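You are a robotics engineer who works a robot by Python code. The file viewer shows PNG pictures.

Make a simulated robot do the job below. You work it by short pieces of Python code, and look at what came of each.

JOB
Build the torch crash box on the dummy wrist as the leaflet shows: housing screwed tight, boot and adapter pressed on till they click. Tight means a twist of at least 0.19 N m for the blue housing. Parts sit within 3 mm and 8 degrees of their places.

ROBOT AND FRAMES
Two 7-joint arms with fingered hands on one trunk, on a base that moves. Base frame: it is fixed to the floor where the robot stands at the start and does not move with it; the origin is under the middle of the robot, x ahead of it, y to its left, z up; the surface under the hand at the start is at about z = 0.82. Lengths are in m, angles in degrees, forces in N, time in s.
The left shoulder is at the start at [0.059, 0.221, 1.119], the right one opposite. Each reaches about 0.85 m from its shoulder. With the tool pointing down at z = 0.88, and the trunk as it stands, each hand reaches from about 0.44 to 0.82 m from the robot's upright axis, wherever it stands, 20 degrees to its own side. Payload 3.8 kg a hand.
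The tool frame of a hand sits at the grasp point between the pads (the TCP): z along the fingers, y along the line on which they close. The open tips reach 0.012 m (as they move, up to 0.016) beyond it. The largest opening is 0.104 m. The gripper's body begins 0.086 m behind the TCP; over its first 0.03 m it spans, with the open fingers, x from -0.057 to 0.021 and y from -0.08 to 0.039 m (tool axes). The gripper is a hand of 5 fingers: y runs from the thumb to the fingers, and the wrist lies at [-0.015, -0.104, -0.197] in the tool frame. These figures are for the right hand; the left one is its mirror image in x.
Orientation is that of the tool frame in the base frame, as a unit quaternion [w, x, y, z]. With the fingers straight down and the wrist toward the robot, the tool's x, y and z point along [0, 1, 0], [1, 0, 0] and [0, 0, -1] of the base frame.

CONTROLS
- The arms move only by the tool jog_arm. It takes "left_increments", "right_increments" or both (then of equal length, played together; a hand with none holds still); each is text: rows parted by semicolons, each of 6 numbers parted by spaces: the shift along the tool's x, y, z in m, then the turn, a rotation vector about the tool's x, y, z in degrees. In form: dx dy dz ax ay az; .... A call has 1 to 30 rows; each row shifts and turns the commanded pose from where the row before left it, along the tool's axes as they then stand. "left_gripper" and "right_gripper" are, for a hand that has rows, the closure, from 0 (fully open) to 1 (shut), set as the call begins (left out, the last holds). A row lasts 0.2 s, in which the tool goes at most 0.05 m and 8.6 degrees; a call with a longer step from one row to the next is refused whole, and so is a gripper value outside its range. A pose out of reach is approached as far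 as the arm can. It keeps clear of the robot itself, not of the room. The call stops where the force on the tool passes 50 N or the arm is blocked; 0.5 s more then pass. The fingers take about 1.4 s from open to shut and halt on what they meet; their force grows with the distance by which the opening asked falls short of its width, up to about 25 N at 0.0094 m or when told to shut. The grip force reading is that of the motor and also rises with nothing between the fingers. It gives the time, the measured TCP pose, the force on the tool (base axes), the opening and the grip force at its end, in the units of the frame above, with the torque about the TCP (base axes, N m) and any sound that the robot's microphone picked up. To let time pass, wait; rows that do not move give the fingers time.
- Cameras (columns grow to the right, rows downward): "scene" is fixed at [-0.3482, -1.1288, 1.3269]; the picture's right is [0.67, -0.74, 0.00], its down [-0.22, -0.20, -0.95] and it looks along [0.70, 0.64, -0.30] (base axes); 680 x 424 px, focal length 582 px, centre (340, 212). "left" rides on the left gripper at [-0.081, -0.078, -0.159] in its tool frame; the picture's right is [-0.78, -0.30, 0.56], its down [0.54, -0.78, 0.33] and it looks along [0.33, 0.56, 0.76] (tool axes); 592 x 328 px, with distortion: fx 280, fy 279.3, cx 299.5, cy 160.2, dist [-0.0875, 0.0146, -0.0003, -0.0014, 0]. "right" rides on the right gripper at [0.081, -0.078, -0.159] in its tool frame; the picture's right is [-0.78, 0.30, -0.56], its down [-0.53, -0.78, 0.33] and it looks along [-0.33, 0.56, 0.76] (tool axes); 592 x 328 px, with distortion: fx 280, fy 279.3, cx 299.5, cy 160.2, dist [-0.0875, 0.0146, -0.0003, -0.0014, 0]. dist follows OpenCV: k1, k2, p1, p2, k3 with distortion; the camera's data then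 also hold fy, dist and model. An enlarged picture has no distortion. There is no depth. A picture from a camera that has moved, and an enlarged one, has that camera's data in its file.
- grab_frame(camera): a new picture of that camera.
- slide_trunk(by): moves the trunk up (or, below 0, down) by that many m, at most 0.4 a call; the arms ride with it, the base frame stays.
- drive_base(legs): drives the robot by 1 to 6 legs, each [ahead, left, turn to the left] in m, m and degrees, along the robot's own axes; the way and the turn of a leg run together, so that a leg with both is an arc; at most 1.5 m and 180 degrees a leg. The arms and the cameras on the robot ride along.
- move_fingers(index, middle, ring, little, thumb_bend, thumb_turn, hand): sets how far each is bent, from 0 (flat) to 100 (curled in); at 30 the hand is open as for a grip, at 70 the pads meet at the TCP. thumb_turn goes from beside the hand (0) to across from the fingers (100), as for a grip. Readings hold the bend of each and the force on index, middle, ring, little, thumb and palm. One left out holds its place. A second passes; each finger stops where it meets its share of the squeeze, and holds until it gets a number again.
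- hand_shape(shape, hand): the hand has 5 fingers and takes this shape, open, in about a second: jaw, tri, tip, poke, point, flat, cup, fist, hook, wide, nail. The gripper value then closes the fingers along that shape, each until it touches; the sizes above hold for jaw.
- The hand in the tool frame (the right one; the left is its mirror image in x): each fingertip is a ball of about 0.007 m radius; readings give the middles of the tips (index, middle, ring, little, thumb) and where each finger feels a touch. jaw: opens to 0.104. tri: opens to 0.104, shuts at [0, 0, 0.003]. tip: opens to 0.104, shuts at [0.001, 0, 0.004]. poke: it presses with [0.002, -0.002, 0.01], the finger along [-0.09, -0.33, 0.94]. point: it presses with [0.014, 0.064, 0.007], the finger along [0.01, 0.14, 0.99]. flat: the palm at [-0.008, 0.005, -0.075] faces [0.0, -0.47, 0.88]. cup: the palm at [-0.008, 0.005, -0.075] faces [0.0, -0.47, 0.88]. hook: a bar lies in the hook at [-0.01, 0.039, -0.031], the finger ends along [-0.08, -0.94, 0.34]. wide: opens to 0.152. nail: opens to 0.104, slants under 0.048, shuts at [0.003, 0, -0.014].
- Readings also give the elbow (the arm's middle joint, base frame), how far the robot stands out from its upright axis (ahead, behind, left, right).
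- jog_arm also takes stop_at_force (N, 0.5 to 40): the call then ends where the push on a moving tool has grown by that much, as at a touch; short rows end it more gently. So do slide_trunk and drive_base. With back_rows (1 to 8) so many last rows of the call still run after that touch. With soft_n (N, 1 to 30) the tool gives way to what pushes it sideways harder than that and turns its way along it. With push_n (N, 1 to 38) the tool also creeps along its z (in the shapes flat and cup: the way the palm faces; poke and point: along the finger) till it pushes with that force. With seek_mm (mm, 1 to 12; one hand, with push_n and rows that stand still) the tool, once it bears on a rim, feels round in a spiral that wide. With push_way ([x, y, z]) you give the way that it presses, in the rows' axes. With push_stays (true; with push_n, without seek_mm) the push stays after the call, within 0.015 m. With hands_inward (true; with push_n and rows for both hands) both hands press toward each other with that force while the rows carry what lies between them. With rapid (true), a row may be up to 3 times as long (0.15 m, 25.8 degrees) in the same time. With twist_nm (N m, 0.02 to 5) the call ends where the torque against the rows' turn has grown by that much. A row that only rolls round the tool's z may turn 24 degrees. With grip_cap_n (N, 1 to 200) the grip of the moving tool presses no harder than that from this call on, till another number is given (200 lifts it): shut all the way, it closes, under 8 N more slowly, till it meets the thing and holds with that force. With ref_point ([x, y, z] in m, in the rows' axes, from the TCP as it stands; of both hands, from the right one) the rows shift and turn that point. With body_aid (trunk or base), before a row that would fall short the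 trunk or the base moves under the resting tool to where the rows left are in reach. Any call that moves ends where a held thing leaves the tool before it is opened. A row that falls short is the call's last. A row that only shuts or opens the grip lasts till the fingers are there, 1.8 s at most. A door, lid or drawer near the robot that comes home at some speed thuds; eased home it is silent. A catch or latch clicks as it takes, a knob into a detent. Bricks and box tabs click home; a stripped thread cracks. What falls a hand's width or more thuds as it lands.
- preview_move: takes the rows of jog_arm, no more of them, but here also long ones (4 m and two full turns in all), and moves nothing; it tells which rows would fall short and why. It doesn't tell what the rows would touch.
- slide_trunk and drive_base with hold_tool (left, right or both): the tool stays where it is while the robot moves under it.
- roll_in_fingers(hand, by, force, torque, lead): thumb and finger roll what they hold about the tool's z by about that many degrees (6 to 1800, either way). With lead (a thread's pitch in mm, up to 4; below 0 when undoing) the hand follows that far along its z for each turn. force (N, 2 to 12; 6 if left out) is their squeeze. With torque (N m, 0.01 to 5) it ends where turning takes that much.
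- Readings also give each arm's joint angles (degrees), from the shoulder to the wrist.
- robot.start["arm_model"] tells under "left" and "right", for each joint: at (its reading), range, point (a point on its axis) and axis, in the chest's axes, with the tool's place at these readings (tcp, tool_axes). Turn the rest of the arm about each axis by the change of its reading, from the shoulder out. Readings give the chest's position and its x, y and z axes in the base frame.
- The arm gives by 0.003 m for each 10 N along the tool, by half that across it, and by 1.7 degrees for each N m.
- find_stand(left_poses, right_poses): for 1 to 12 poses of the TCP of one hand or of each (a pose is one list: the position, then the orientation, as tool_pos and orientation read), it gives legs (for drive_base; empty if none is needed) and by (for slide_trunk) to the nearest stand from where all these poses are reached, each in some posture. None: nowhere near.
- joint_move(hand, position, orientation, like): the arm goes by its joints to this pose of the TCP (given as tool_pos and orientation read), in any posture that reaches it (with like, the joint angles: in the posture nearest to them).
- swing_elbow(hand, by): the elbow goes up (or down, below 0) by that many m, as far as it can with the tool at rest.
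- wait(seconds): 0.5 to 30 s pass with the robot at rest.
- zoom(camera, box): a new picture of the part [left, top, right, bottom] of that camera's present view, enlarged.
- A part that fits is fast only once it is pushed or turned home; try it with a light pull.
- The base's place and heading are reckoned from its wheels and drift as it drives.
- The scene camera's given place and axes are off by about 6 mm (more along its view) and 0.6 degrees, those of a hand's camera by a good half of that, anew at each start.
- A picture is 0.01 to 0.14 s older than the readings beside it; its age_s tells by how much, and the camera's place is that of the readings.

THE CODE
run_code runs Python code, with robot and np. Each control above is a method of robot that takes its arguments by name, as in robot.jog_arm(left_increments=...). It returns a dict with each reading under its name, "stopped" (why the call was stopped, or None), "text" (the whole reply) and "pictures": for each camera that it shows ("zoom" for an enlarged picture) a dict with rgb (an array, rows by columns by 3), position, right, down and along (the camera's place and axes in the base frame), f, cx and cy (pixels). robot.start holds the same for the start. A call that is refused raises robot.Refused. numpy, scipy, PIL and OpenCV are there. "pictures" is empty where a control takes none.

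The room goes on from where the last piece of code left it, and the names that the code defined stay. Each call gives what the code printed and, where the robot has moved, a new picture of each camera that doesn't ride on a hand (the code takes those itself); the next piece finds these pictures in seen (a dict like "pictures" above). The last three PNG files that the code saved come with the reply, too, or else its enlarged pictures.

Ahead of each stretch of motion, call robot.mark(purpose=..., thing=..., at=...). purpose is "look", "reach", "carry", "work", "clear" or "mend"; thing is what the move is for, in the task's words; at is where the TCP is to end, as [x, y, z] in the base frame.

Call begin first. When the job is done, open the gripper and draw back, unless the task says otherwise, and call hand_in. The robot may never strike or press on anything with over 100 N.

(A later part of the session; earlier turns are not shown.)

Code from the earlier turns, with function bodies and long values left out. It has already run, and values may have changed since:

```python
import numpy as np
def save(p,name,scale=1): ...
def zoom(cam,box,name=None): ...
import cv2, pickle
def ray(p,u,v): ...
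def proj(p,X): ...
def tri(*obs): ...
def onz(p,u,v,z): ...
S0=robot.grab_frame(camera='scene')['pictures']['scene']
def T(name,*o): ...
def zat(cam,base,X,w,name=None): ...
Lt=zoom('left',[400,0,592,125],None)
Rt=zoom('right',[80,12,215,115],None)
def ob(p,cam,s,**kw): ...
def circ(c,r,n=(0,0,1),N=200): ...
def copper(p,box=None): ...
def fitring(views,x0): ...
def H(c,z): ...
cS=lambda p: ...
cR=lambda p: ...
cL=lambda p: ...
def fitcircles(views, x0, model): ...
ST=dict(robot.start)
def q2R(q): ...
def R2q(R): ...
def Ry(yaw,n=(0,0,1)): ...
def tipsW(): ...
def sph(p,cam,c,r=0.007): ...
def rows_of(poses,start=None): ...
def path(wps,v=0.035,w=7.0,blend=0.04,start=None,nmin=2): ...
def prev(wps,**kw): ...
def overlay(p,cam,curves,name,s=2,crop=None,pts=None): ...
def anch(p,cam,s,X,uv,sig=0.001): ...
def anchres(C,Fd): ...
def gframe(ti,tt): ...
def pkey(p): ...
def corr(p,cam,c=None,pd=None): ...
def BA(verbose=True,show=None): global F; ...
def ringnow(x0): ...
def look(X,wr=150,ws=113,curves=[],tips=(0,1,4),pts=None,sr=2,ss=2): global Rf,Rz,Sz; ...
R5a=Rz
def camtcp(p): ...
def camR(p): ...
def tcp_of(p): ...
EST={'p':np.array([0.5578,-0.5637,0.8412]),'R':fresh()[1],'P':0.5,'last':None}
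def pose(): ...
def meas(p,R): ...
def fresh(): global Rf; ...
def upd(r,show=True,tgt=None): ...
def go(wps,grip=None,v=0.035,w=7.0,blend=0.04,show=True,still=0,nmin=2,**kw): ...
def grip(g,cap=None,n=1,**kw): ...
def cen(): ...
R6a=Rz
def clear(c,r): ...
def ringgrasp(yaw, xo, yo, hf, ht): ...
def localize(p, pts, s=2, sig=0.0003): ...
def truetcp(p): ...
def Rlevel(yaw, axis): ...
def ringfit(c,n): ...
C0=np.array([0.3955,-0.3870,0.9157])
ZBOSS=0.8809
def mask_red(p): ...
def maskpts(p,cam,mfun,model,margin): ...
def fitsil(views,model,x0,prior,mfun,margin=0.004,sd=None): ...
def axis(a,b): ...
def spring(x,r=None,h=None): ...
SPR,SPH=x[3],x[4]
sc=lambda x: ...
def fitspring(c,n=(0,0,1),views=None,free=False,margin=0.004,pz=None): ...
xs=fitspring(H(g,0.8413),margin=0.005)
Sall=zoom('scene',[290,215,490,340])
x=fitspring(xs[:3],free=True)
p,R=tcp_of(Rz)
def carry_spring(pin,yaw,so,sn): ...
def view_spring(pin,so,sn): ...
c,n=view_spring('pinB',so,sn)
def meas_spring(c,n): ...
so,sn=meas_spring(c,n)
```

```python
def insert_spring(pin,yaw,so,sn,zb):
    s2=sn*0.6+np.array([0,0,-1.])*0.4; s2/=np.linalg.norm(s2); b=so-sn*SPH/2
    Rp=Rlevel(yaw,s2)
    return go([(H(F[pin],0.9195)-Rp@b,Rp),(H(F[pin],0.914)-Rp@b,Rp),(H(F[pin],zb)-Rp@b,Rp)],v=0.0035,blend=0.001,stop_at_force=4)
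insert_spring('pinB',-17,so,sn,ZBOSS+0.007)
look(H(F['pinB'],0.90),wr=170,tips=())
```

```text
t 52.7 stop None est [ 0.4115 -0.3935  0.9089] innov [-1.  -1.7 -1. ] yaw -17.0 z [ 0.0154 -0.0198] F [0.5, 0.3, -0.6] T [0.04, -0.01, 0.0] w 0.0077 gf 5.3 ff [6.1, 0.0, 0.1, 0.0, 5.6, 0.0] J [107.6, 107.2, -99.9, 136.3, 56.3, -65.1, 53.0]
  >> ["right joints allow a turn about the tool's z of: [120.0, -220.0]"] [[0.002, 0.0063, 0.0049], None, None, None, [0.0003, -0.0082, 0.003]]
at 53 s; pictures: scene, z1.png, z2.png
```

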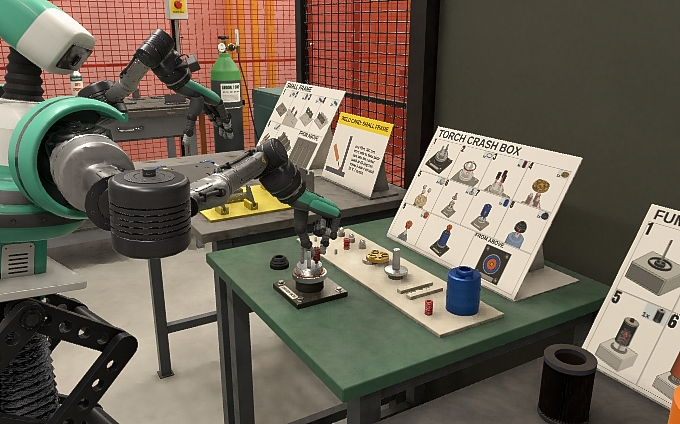

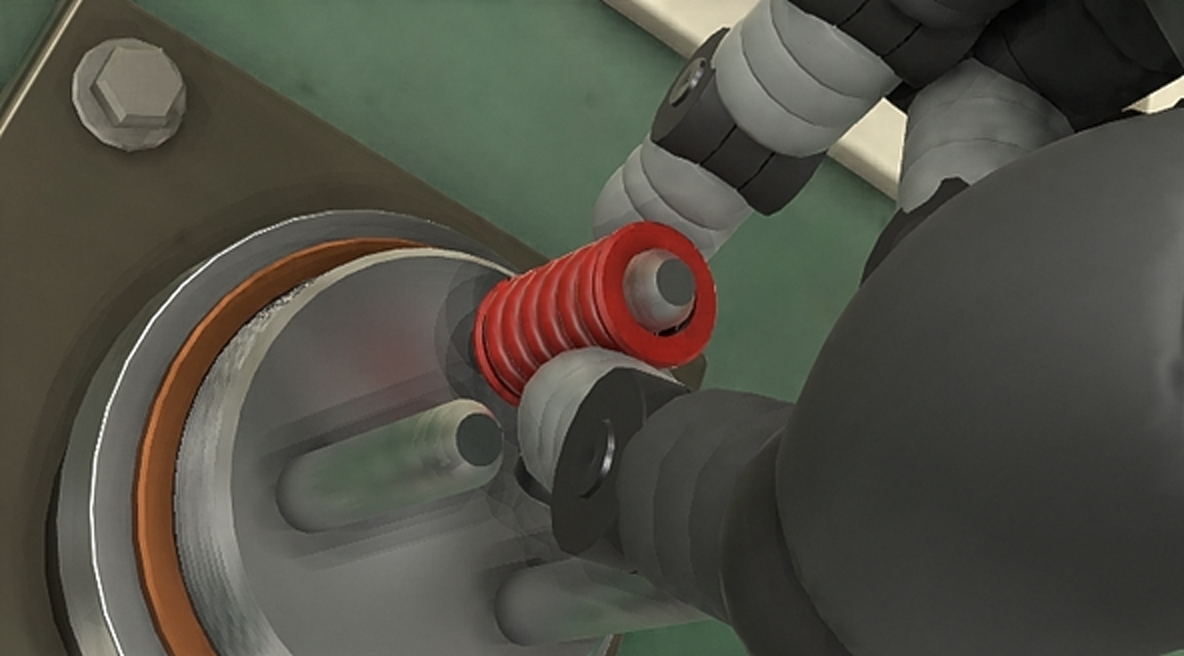

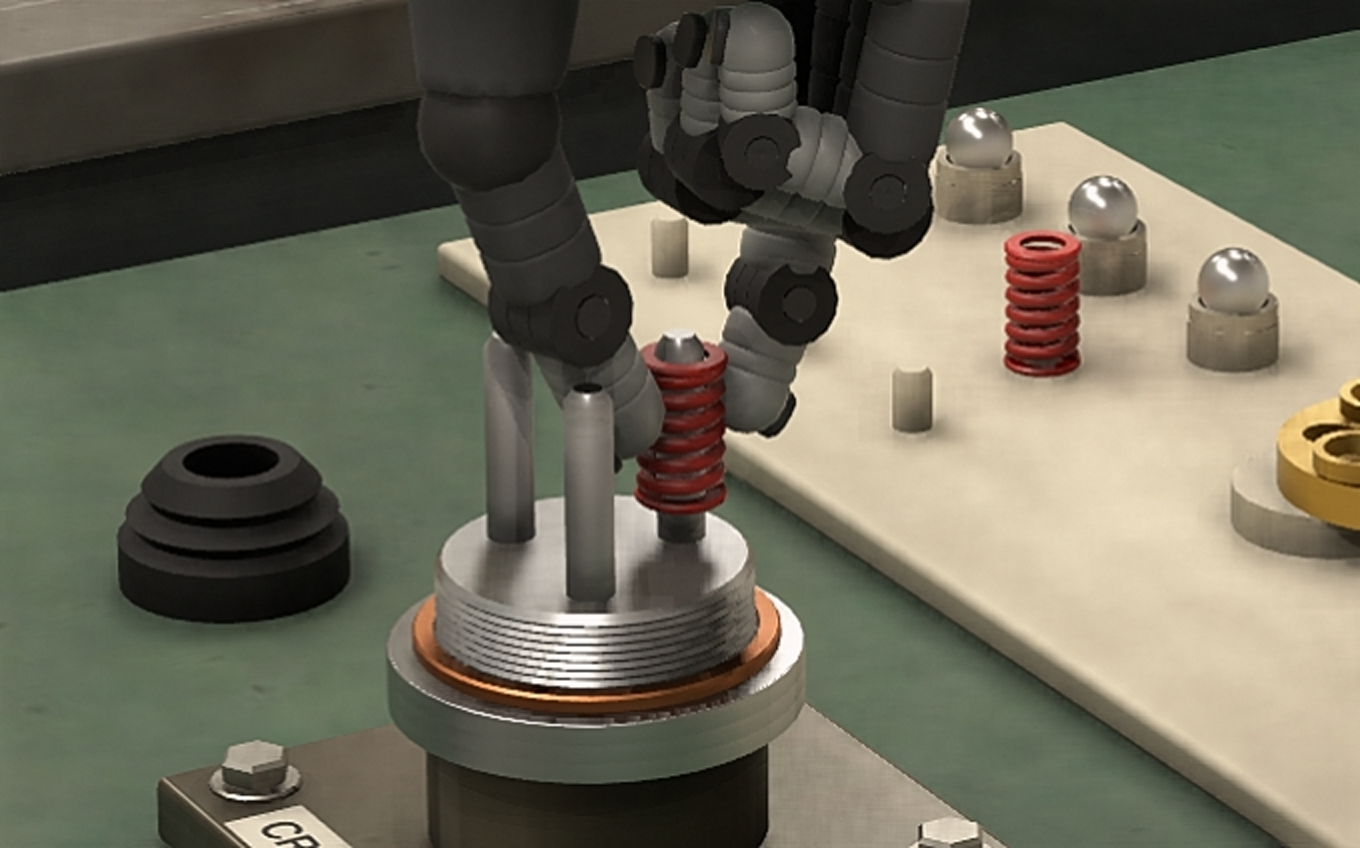

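```python
robot.mark(purpose='clear',thing='spring',at=[0.411,-0.393,0.945])
grip(0.79)
Sq=zat('scene',cS(S0),np.array([0.464,-0.62,0.842]),113); g=onz(cS(Sall),944/2,584/2,0.854)
x3s=fitspring(H(g,0.8412),views=[(Sq,'scene'),(R6a,'right'),(R5a,'right')],pz=0.0003,margin=0.005)
robot.mark(purpose='reach',thing='spring',at=[float(x3s[0]),float(x3s[1]),0.849])
p,R=pose(); PIN=np.array([0.0005,-0.0012,0.003]); Rg=Ry(-85); pg=H(x3s,0.846)-Rg@PIN
go([(p+[0,0,0.04],R),(pg+[-0.015,0.04,0.095],Ry(-72)),(pg+[0,0,0.055],Rg),(pg+[0,0,0.022],Rg)],v=0.035,blend=0.025)
look(H(x3s,0.85),wr=170,curves=sc(x3s),tips=(0,4))
xs=fitspring(x3s[:3],pz=0.0003)
Sb=zat('scene',cS(S0),H(C0,0.89),113); save(Sb,'z3.png',1.2)
```

```text
t 54.3 stop None est [ 0.4113 -0.3936  0.9088] innov [-0.7 -1.5 -0.7] yaw -17.0 z [ 0.0155 -0.0204] F [0.8, 0.6, -0.6] T [0.04, 0.02, 0.02] w 0.0225 gf 0.1 ff [0.1, 0.0, 0.0, 0.1, 0.6, 0.1] J [107.6, 107.2, -99.9, 136.3, 56.3, -65.1, 53.0]
  >> ["right joints allow a turn about the tool's z of: [120.0, -220.0]"] [None, None, None, None, [-0.0069, -0.0243, -0.0053]]
  tips [[0.0, 0.0192, 0.004], [-0.0088, -0.0022, -0.0508], [0.0008, -0.019, 0.0025]]
spring [ 0.4637 -0.6198  0.8417 -0.      0.0001] err 0.14 3
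t 57.6 stop None est [ 0.4633 -0.6215  0.871 ] innov [-0.6 -2.6 -0.2] yaw -85.0 z [-0.0007 -0.0004] F [0.1, 0.4, 0.3] T [0.06, 0.06, -0.02] w 0.022 gf 0.1 ff [0.1, 0.1, 0.1, 0.0, 0.1, 0.0] J [96.4, 85.3, -94.5, 88.7, 52.4, -82.6, 93.4]
  >> ["right joints allow a turn about the tool's z of: [80.0, -140.0]"] None
spring [ 0.4633 -0.6204  0.8419 -0.0001 -0.0001] err 0.14 2
at 58 s; pictures: scene, z1.png, z2.png, z3.png
```

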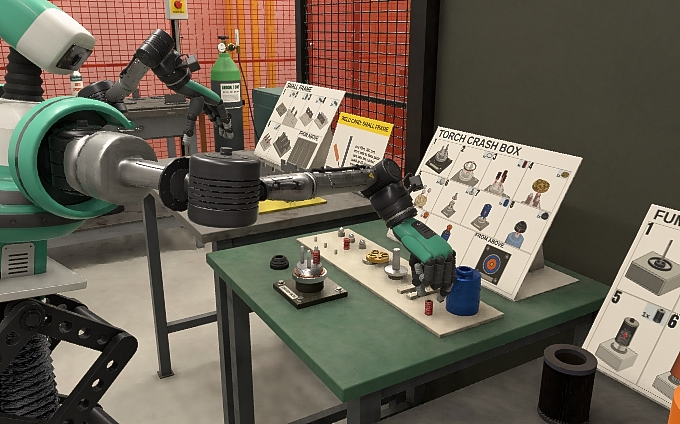

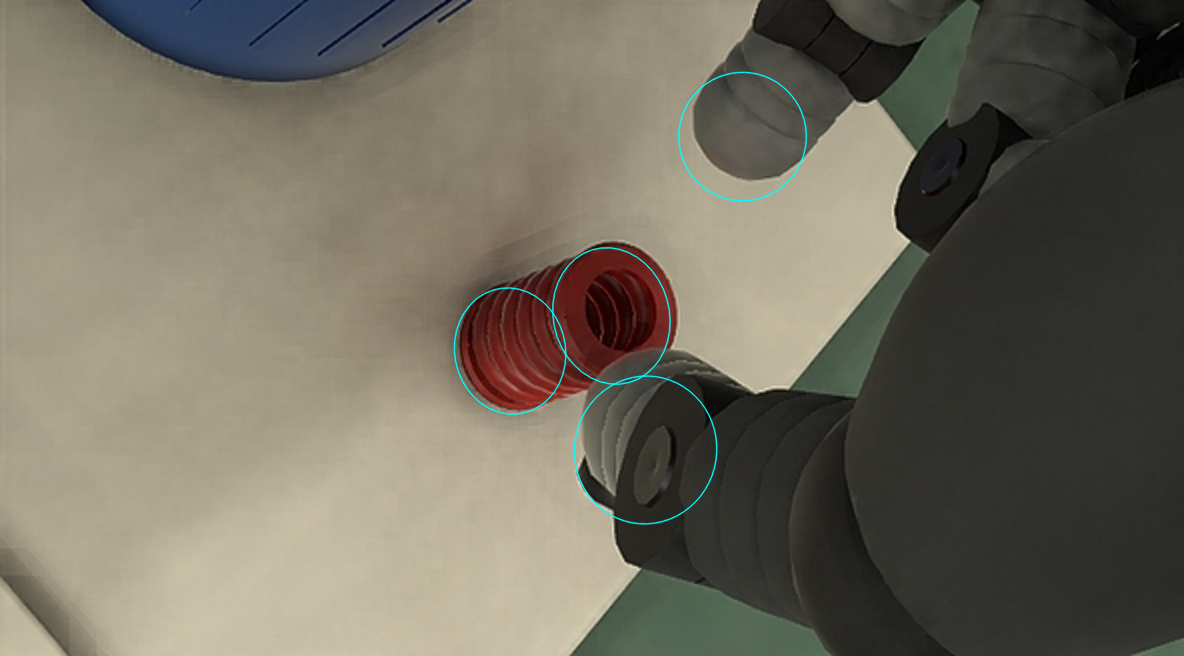

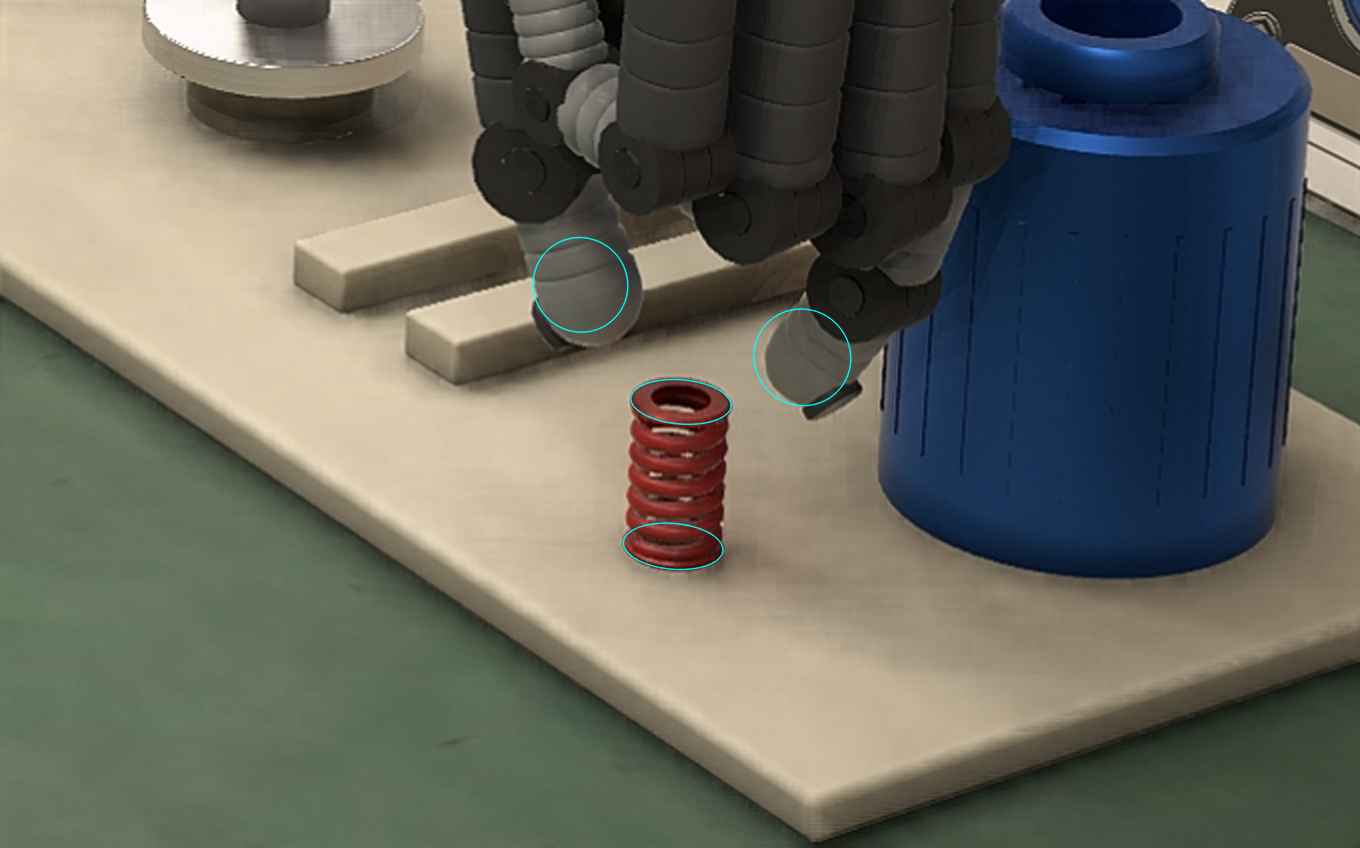

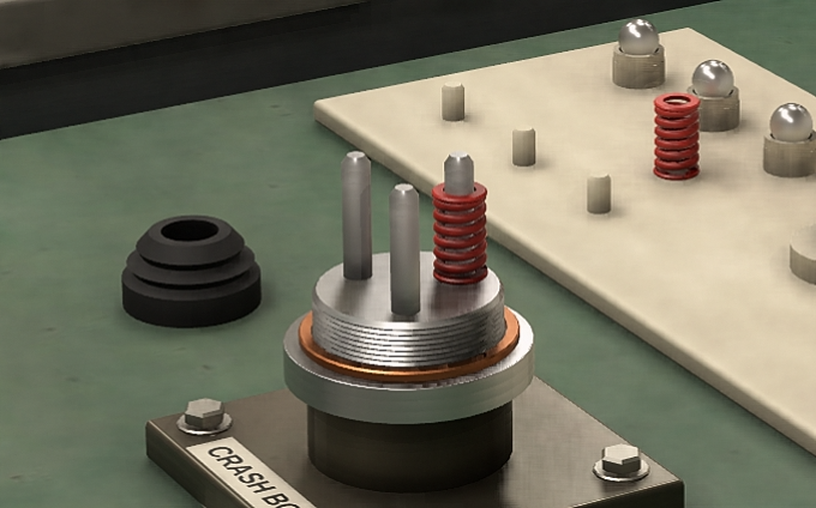

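```python
def rel_reset():
    EST['p'],EST['R']=truetcp(Rz); EST['P']=0.2
_upd=upd
def upd(r,show=True,tgt=None):
    if tgt is not None and tgt!='lost' and np.linalg.norm(np.array(tgt[0])-EST['p'])>0.004: EST['P']+=1.0
    return _upd(r,show,tgt)
rel_reset(); print(pose()[0])
pg=H(xs,0.8465)-Rg@PIN
go([(pg+[0,0,0.014],Rg),(pg,Rg)],grip=0.73,v=0.01,blend=0.003)
look(H(xs,0.846),wr=170,curves=sc(xs),tips=(0,4))
x=fitspring(xs[:3],pz=0.0003); p,R=tcp_of(Rz); o=R.T@(H(x,0.8465)-p); print('in tool',o)
```

```text
[ 0.4637 -0.6246  0.8717]
t 58.9 stop None est [ 0.4619 -0.6205  0.848 ] innov [-1.4  1.6 -2.1] yaw -85.3 z [0.0042 0.003 ] F [0.3, 0.0, 1.1] T [-0.02, -0.01, 0.02] w 0.0273 gf 0.1 ff [0.0, 0.0, 0.0, 0.1, 0.1, 0.0] J [94.0, 84.8, -95.5, 88.5, 52.3, -80.1, 96.4]
  >> ["right joints allow a turn about the tool's z of: [80.0, -140.0]"] None
spring [ 0.4633 -0.6195  0.8413 -0.0001 -0.0001] err 0.22 2
in tool [ 0.0001 -0.0003  0.0026]
at 59 s; pictures: scene, z1.png, z2.png
```

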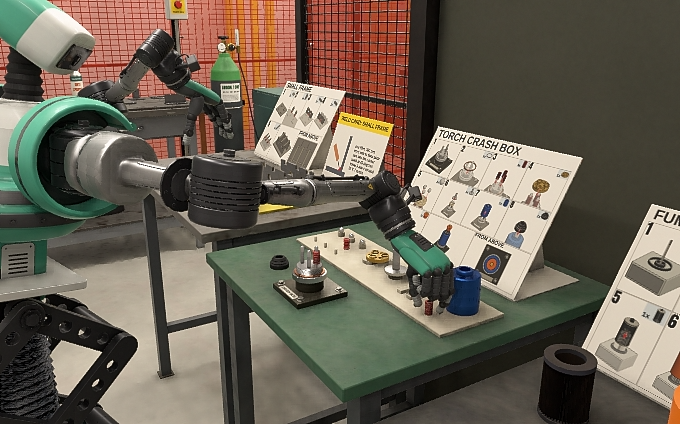

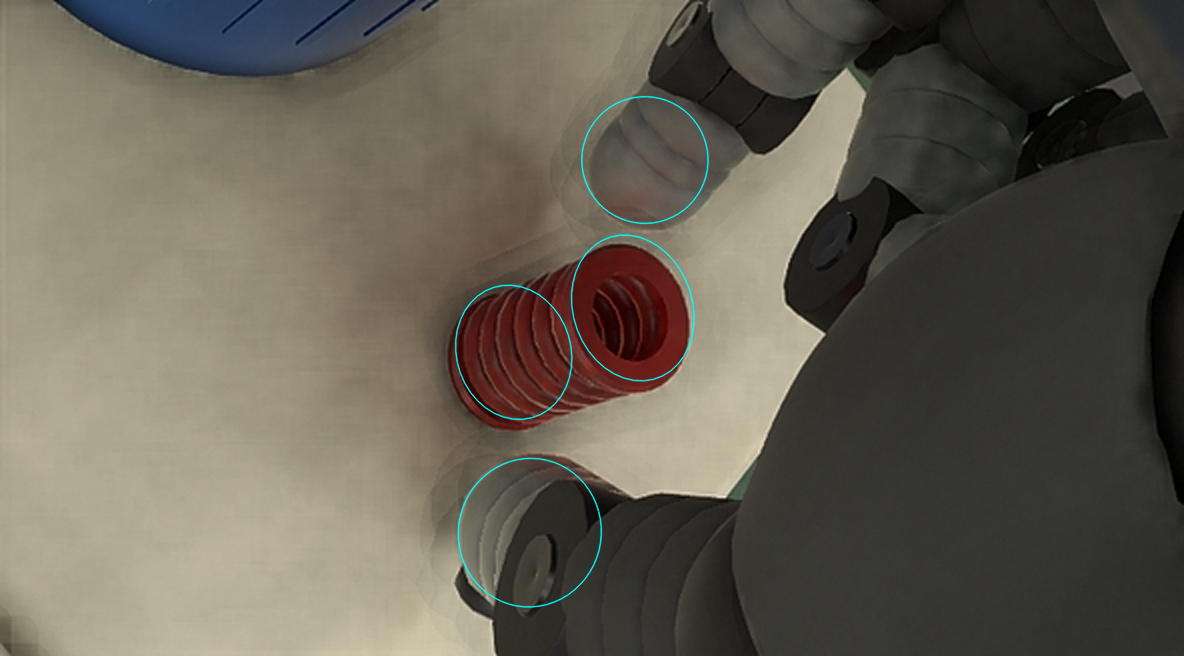

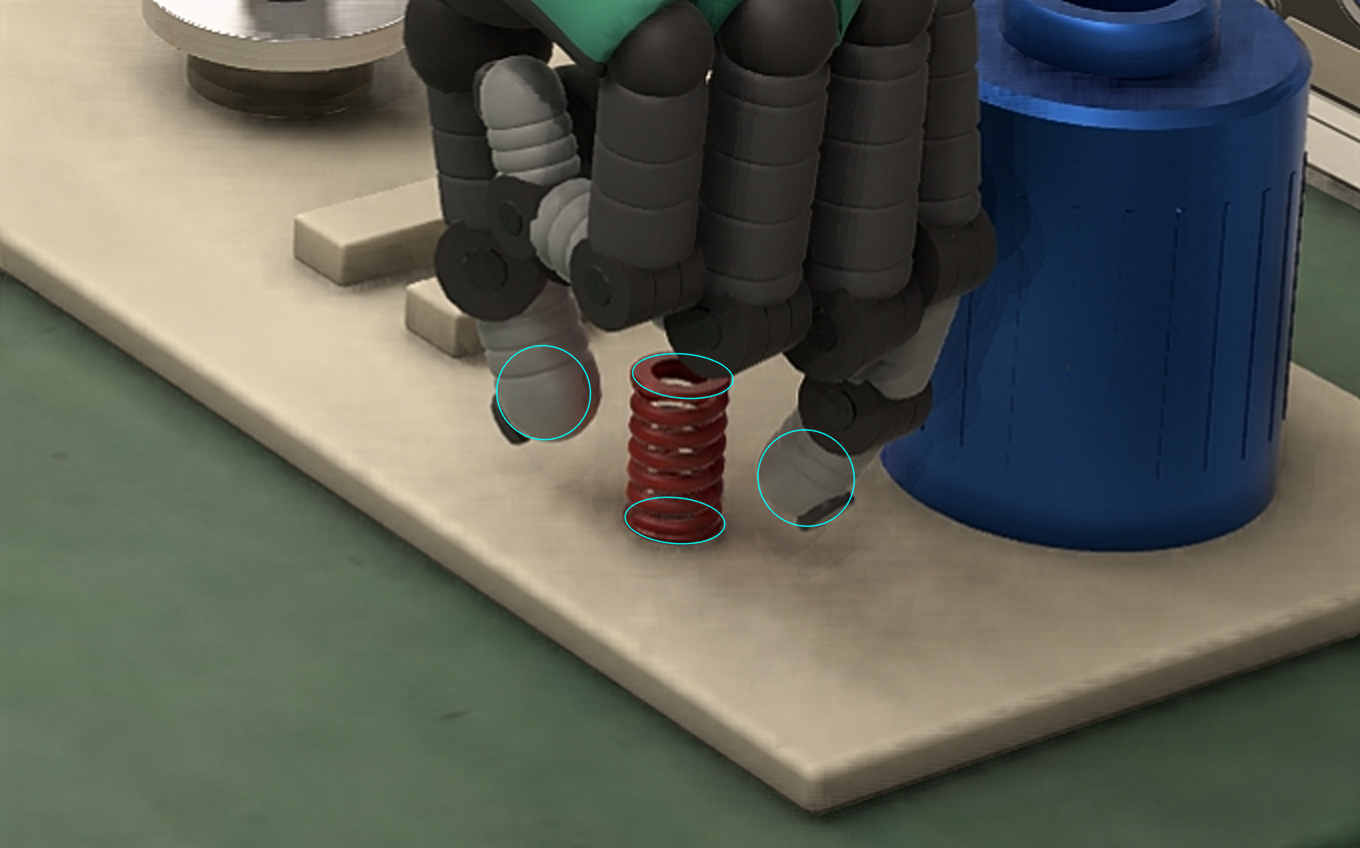

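```python
grip(1.0,cap=5)
if min(ST['right_finger forces'][0],ST['right_finger forces'][4])>2:
    so=np.array([0.0007,-0.0013,0.008]); sn=np.array([-0.01,0.015,-1.])
    carry_spring('pinC',-47,so,sn); c,n=view_spring('pinC',so,sn)
```

```text
t 60.5 stop None est [ 0.4621 -0.6202  0.8482] innov [-1.1  0.1 -1. ] yaw -85.3 z [0.0045 0.0032] F [0.5, 0.8, -0.3] T [-0.01, 0.02, -0.04] w 0.0082 gf 5.1 ff [5.3, 0.1, 0.0, 0.0, 5.2, 0.0] J [94.0, 84.8, -95.5, 88.6, 52.3, -80.1, 96.4]
  >> ["right joints allow a turn about the tool's z of: [80.0, -140.0]"] [[0.0006, 0.008, 0.004], None, None, None, [-0.0001, -0.0056, 0.0031]]
  tips [[0.0016, 0.0131, 0.0035], [-0.0087, -0.0032, -0.0521], [0.0001, -0.0118, 0.0026]]
t 63.5 stop None est [ 0.3832 -0.3992  0.9389] innov [-1.  -0.2 -1.2] yaw -46.9 z [ 0.0042 -0.0176] F [0.2, 0.1, -0.4] T [0.01, 0.02, 0.03] w 0.0078 gf 5.4 ff [5.1, 0.0, 0.0, 0.0, 5.1, 0.0] J [98.2, 102.4, -84.0, 141.1, 55.7, -89.7, 84.9]
  >> ["right joints allow a turn about the tool's z of: [30.0, -250.0]"] [[0.001, 0.0077, 0.0041], None, None, None, [-0.0004, -0.0061, 0.0029]]
at 64 s; pictures: scene, z1.png, z2.png
```

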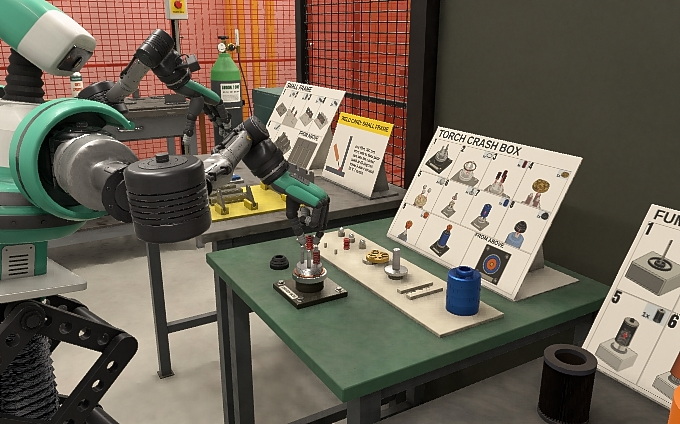

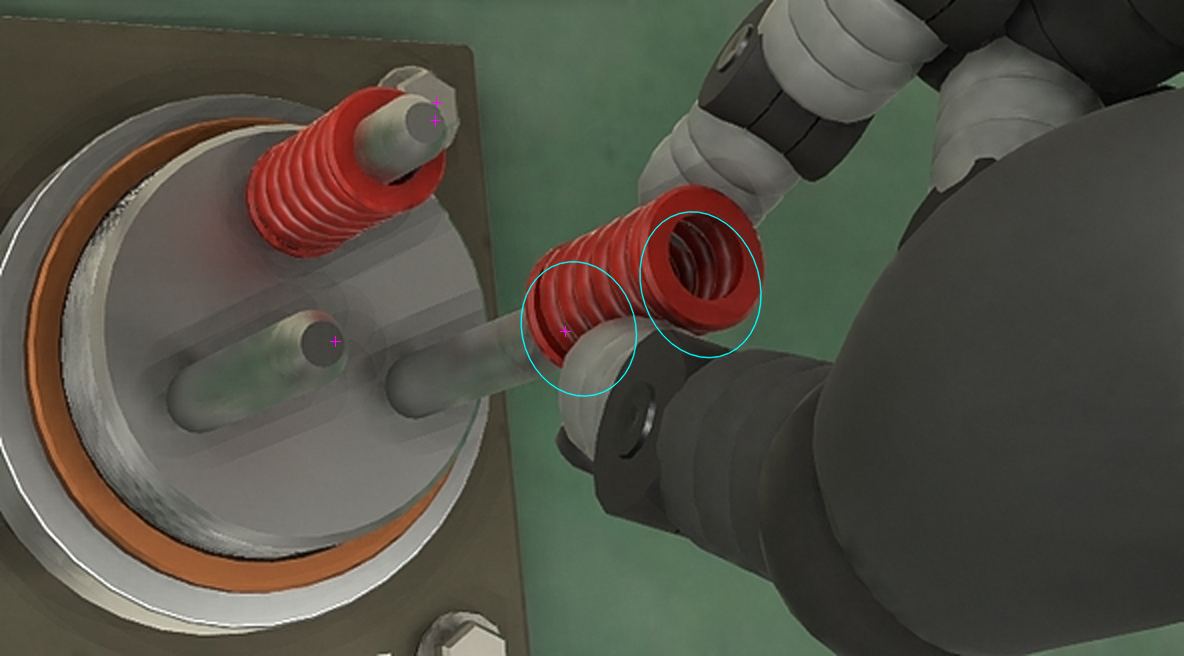

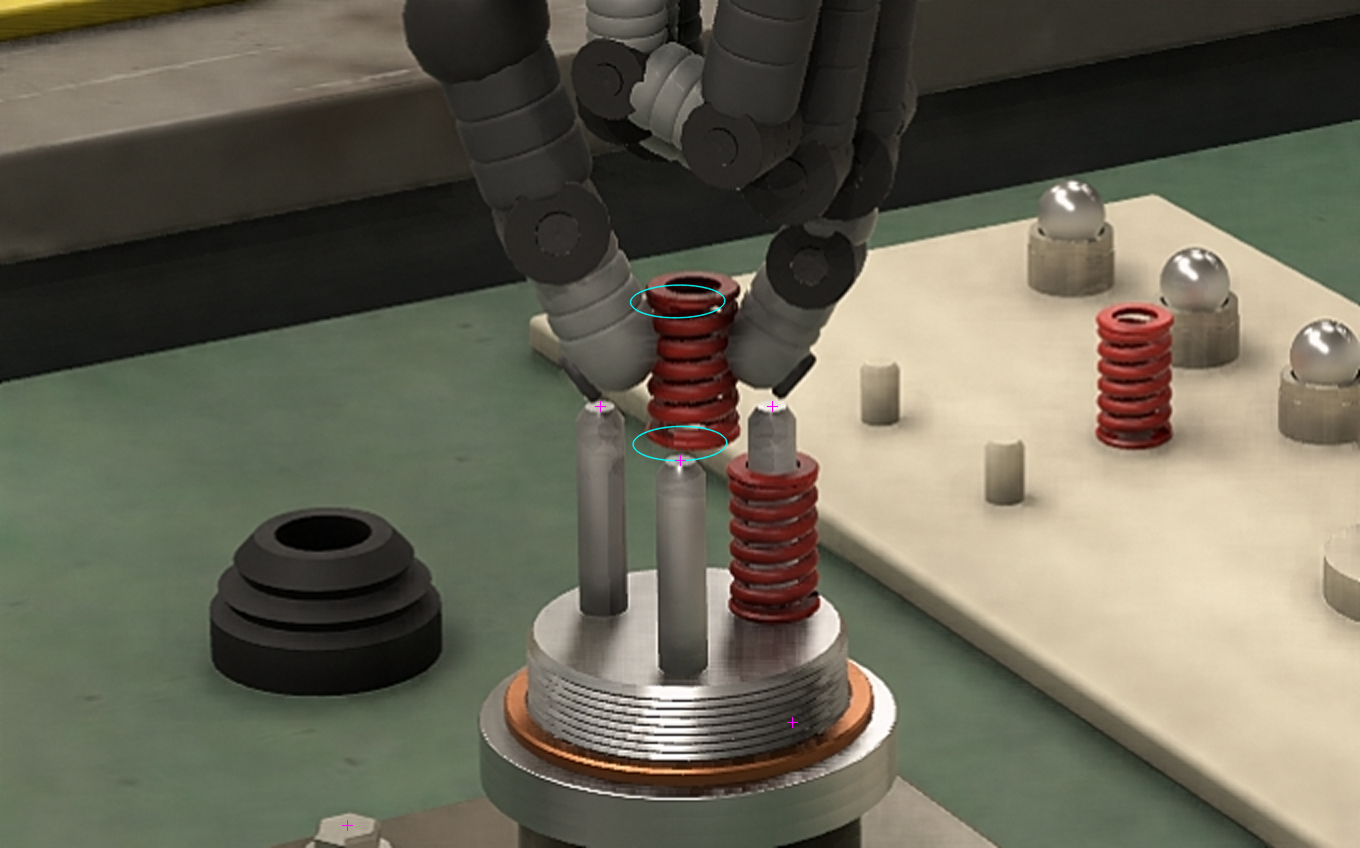

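```python
EXCL=[]
_maskpts=maskpts
def maskpts(p,cam,mfun,model,margin):
    def mf(p):
        m=mfun(p).astype(np.uint8)
        for E in EXCL: cv2.fillConvexPoly(m,cv2.convexHull(proj(corr(p,cam),E).astype(np.int32)),0)
        return m
    return _maskpts(p,cam,mf,model,margin)
EXCL.append(spring(np.array([*H(F['pinB'],ZBOSS+0.012),0,0]),0.0085,0.026))
print(localize(Rz,dict(pinA=(322,343),pinB=(424,122))))
so,sn=meas_spring(c+[0.002,-0.001,0.001],n)
```

```text
[-0.0003 -0.0011  0.0006 -0.0002  0.0001  0.0002]
spring [ 0.3853 -0.3996  0.9323  0.0306 -0.0037] err 0.08 2
bottom [ 0.3849 -0.3995  0.9204] tcp [ 0.3843 -0.4     0.9391] est [ 0.3838 -0.3991  0.9387] in tool [0.0011 0.0003 0.0068] [ 0.0096  0.039  -0.9992]
at 64 s; pictures: z1.png, z2.png
```

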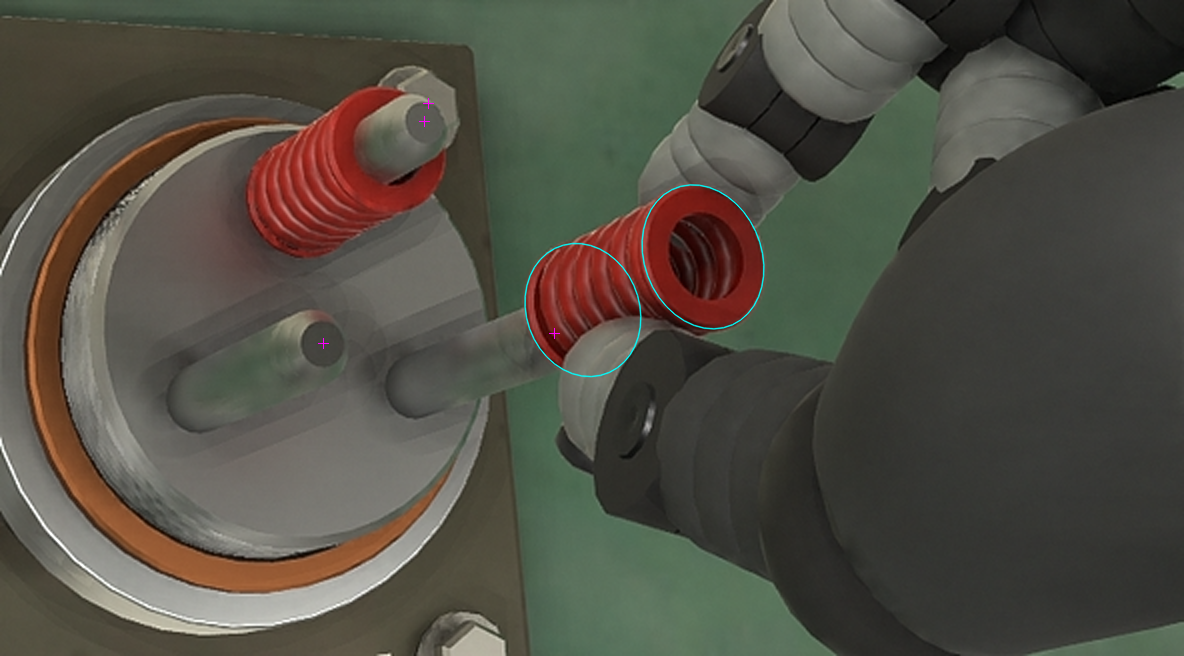

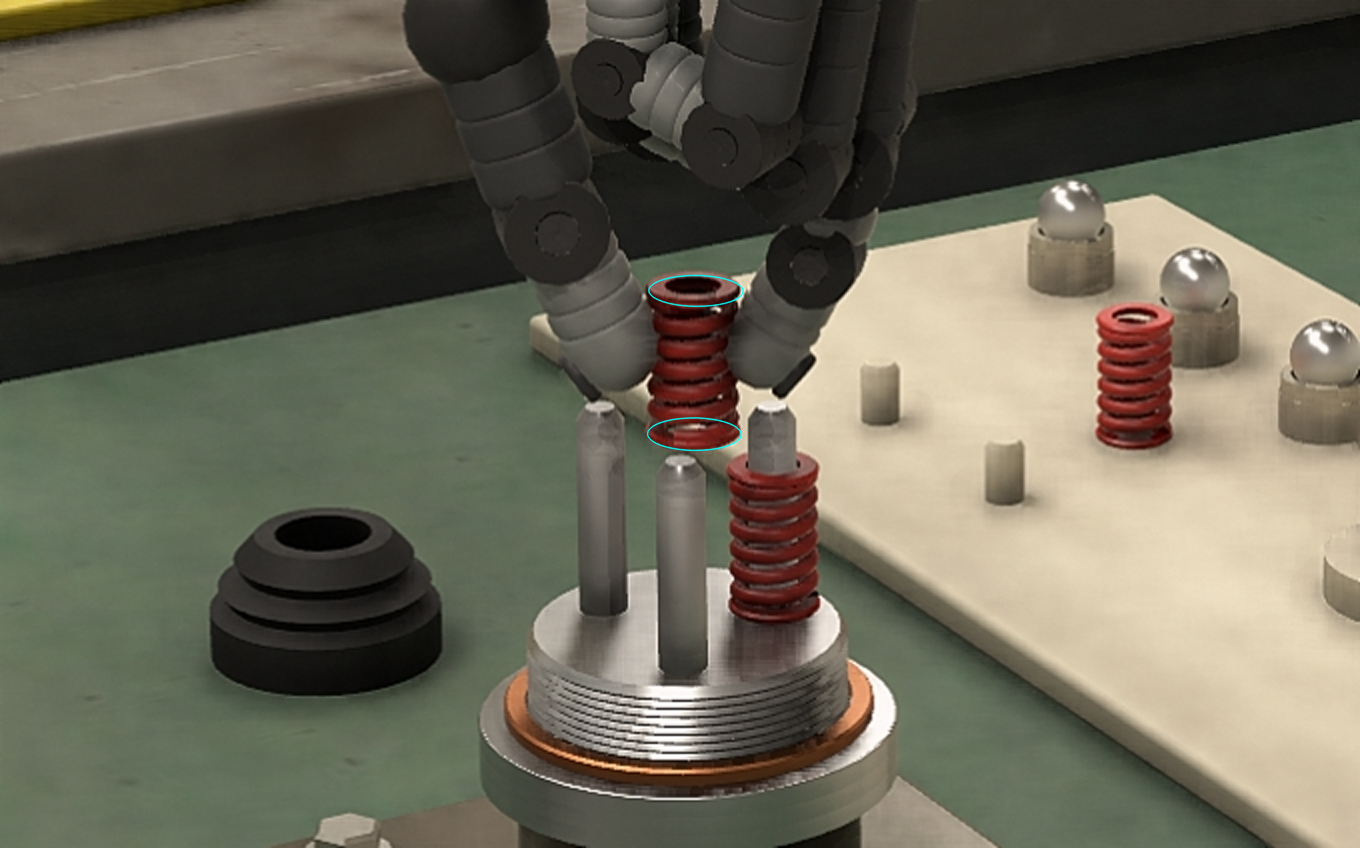

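```python
insert_spring('pinC',-47,so,sn,ZBOSS+0.004)
look(H(F['pinC'],0.90),wr=170,tips=())
```

```text
t 66.4 stop None est [ 0.3816 -0.3971  0.9042] innov [-1.5  1.7  0.9] yaw -47.0 z [ 0.0206 -0.0103] F [0.5, -0.7, -0.2] T [-0.03, 0.03, 0.01] w 0.0073 gf 5.4 ff [5.4, 0.1, 0.0, 0.0, 5.1, 0.0] J [93.9, 103.3, -88.0, 142.3, 49.3, -84.4, 89.3]
  >> ["right joints allow a turn about the tool's z of: [80.0, -250.0]"] [[0.0007, 0.0078, 0.0041], None, None, None, [0.0007, -0.0065, 0.0031]]
at 66 s; pictures: scene, z1.png, z2.png
```

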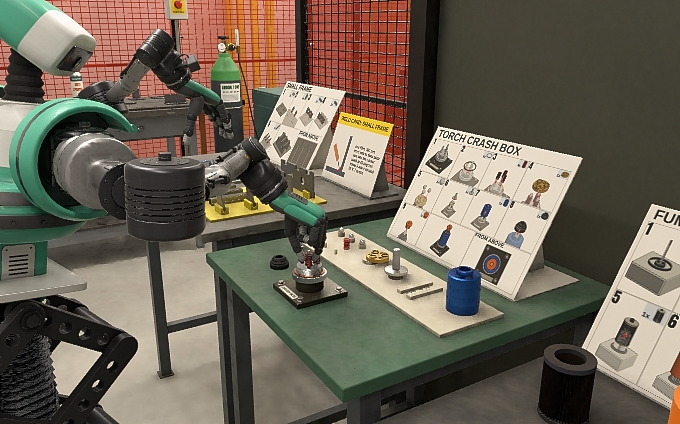

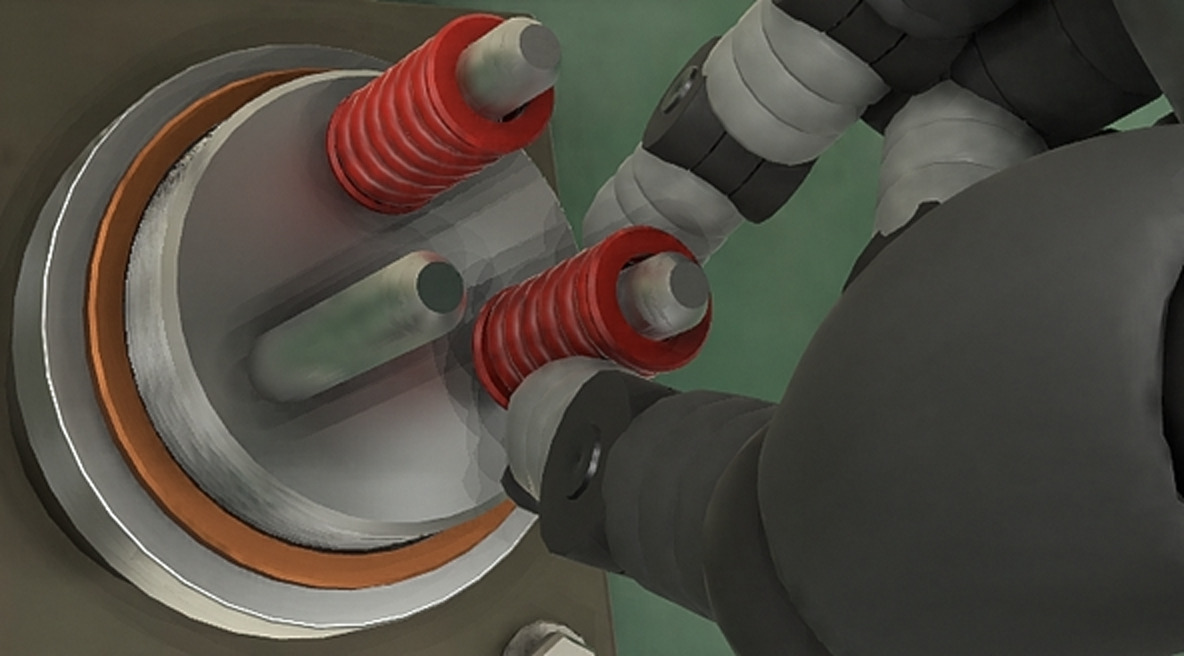

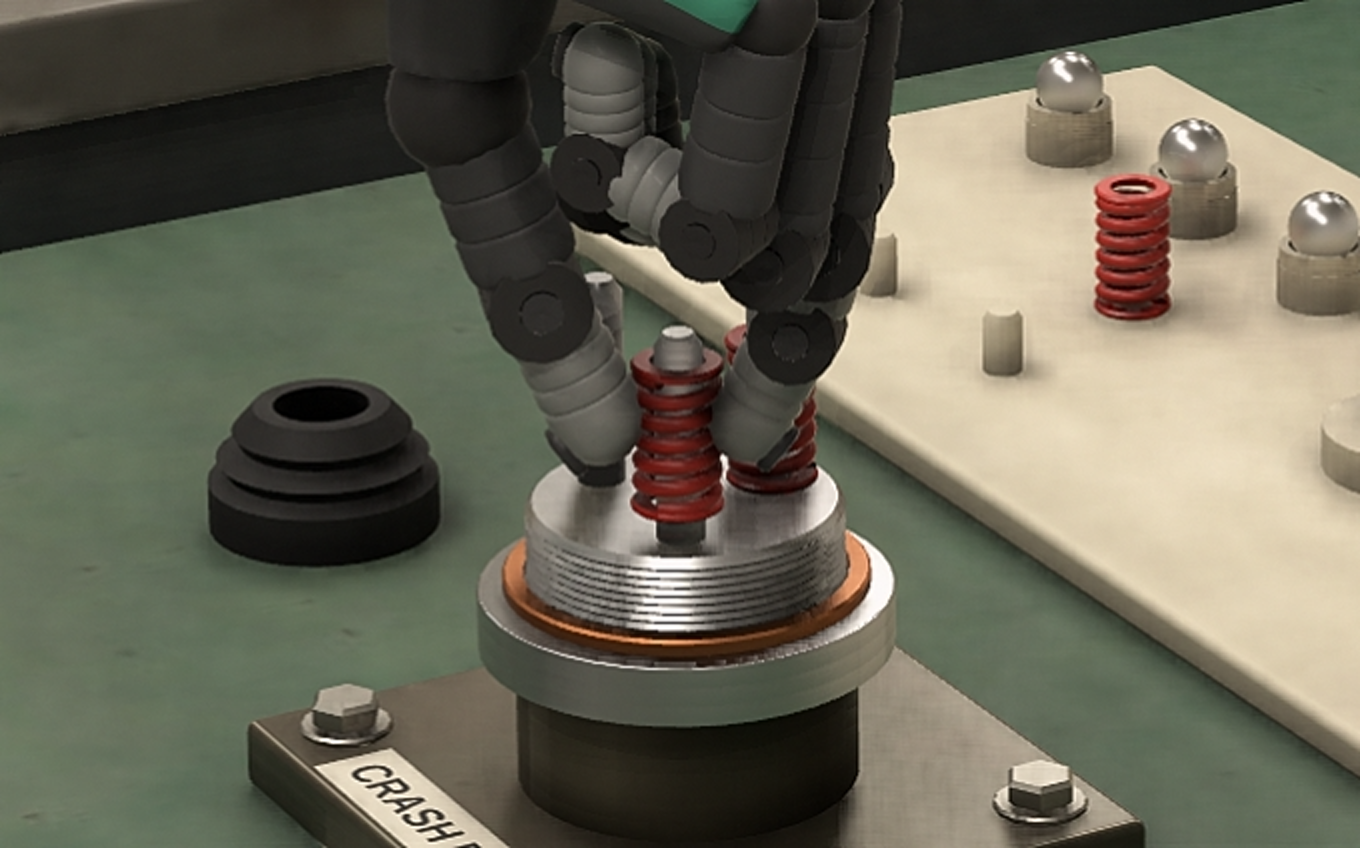

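```python
robot.mark(purpose='clear',thing='spring',at=[0.382,-0.397,0.945])
grip(0.73)
EXCL.append(spring(np.array([*H(F['pinC'],ZBOSS+0.012),0,0]),0.0085,0.026))
x1s=fitspring(H(F['sp1'],0.8412),views=[(Sz,'scene'),(Rt,'right'),(Lt,'left')],pz=0.0003)
robot.mark(purpose='reach',thing='spring',at=[float(x1s[0]),float(x1s[1]),0.849])
p,R=pose(); PIN=np.array([0.0005,-0.0003,0.003]); Rg=Ry(-8); pg=H(x1s,0.8465)-Rg@PIN
go([(p+[0,0,0.045],R),(pg+[-0.03,-0.012,0.085],Ry(-14)),(pg+[0,0,0.05],Rg),(pg+[0,0,0.022],Rg)],v=0.035,blend=0.025)
look(H(x1s,0.85),wr=260,curves=sc(x1s),tips=(0,4),pts=list(F.values()))
xs=fitspring(x1s[:3],pz=0.0003)
```

```text
t 68.2 stop None est [ 0.3817 -0.3971  0.9049] innov [-0.7  0.6 -0.2] yaw -46.9 z [ 0.0209 -0.0112] F [-0.4, -0.3, -1.0] T [0.0, -0.02, 0.0] w 0.0269 gf 0.1 ff [0.0, 0.0, 0.1, 0.1, 0.0, 0.1] J [93.9, 103.2, -87.9, 142.3, 49.3, -84.4, 89.4]
  >> ["right joints allow a turn about the tool's z of: [80.0, -250.0]"] None
  tips [[-0.0006, 0.0212, 0.004], [-0.0083, -0.0037, -0.0462], [0.0007, -0.0215, 0.0022]]
spring [ 0.608  -0.2972  0.8406  0.     -0.0001] err 0.12 3
t 71.0 stop None est [ 0.6098 -0.2988  0.8723] innov [ 2.1 -1.6  1.1] yaw -8.1 z [0.0012 0.0029] F [-0.3, 0.3, -0.1] T [-0.01, 0.0, 0.02] w 0.0268 gf 0.0 ff [0.0, 0.0, 0.1, 0.1, 0.1, 0.0] J [93.8, 61.9, -90.3, 97.2, 57.9, -59.4, 52.9]
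  >> ["right joints allow a turn about the tool's z of: [130.0, -110.0]"] None
spring [ 0.6073 -0.298   0.8412  0.0001 -0.    ] err 0.18 2
at 71 s; pictures: scene, z1.png, z2.png
```

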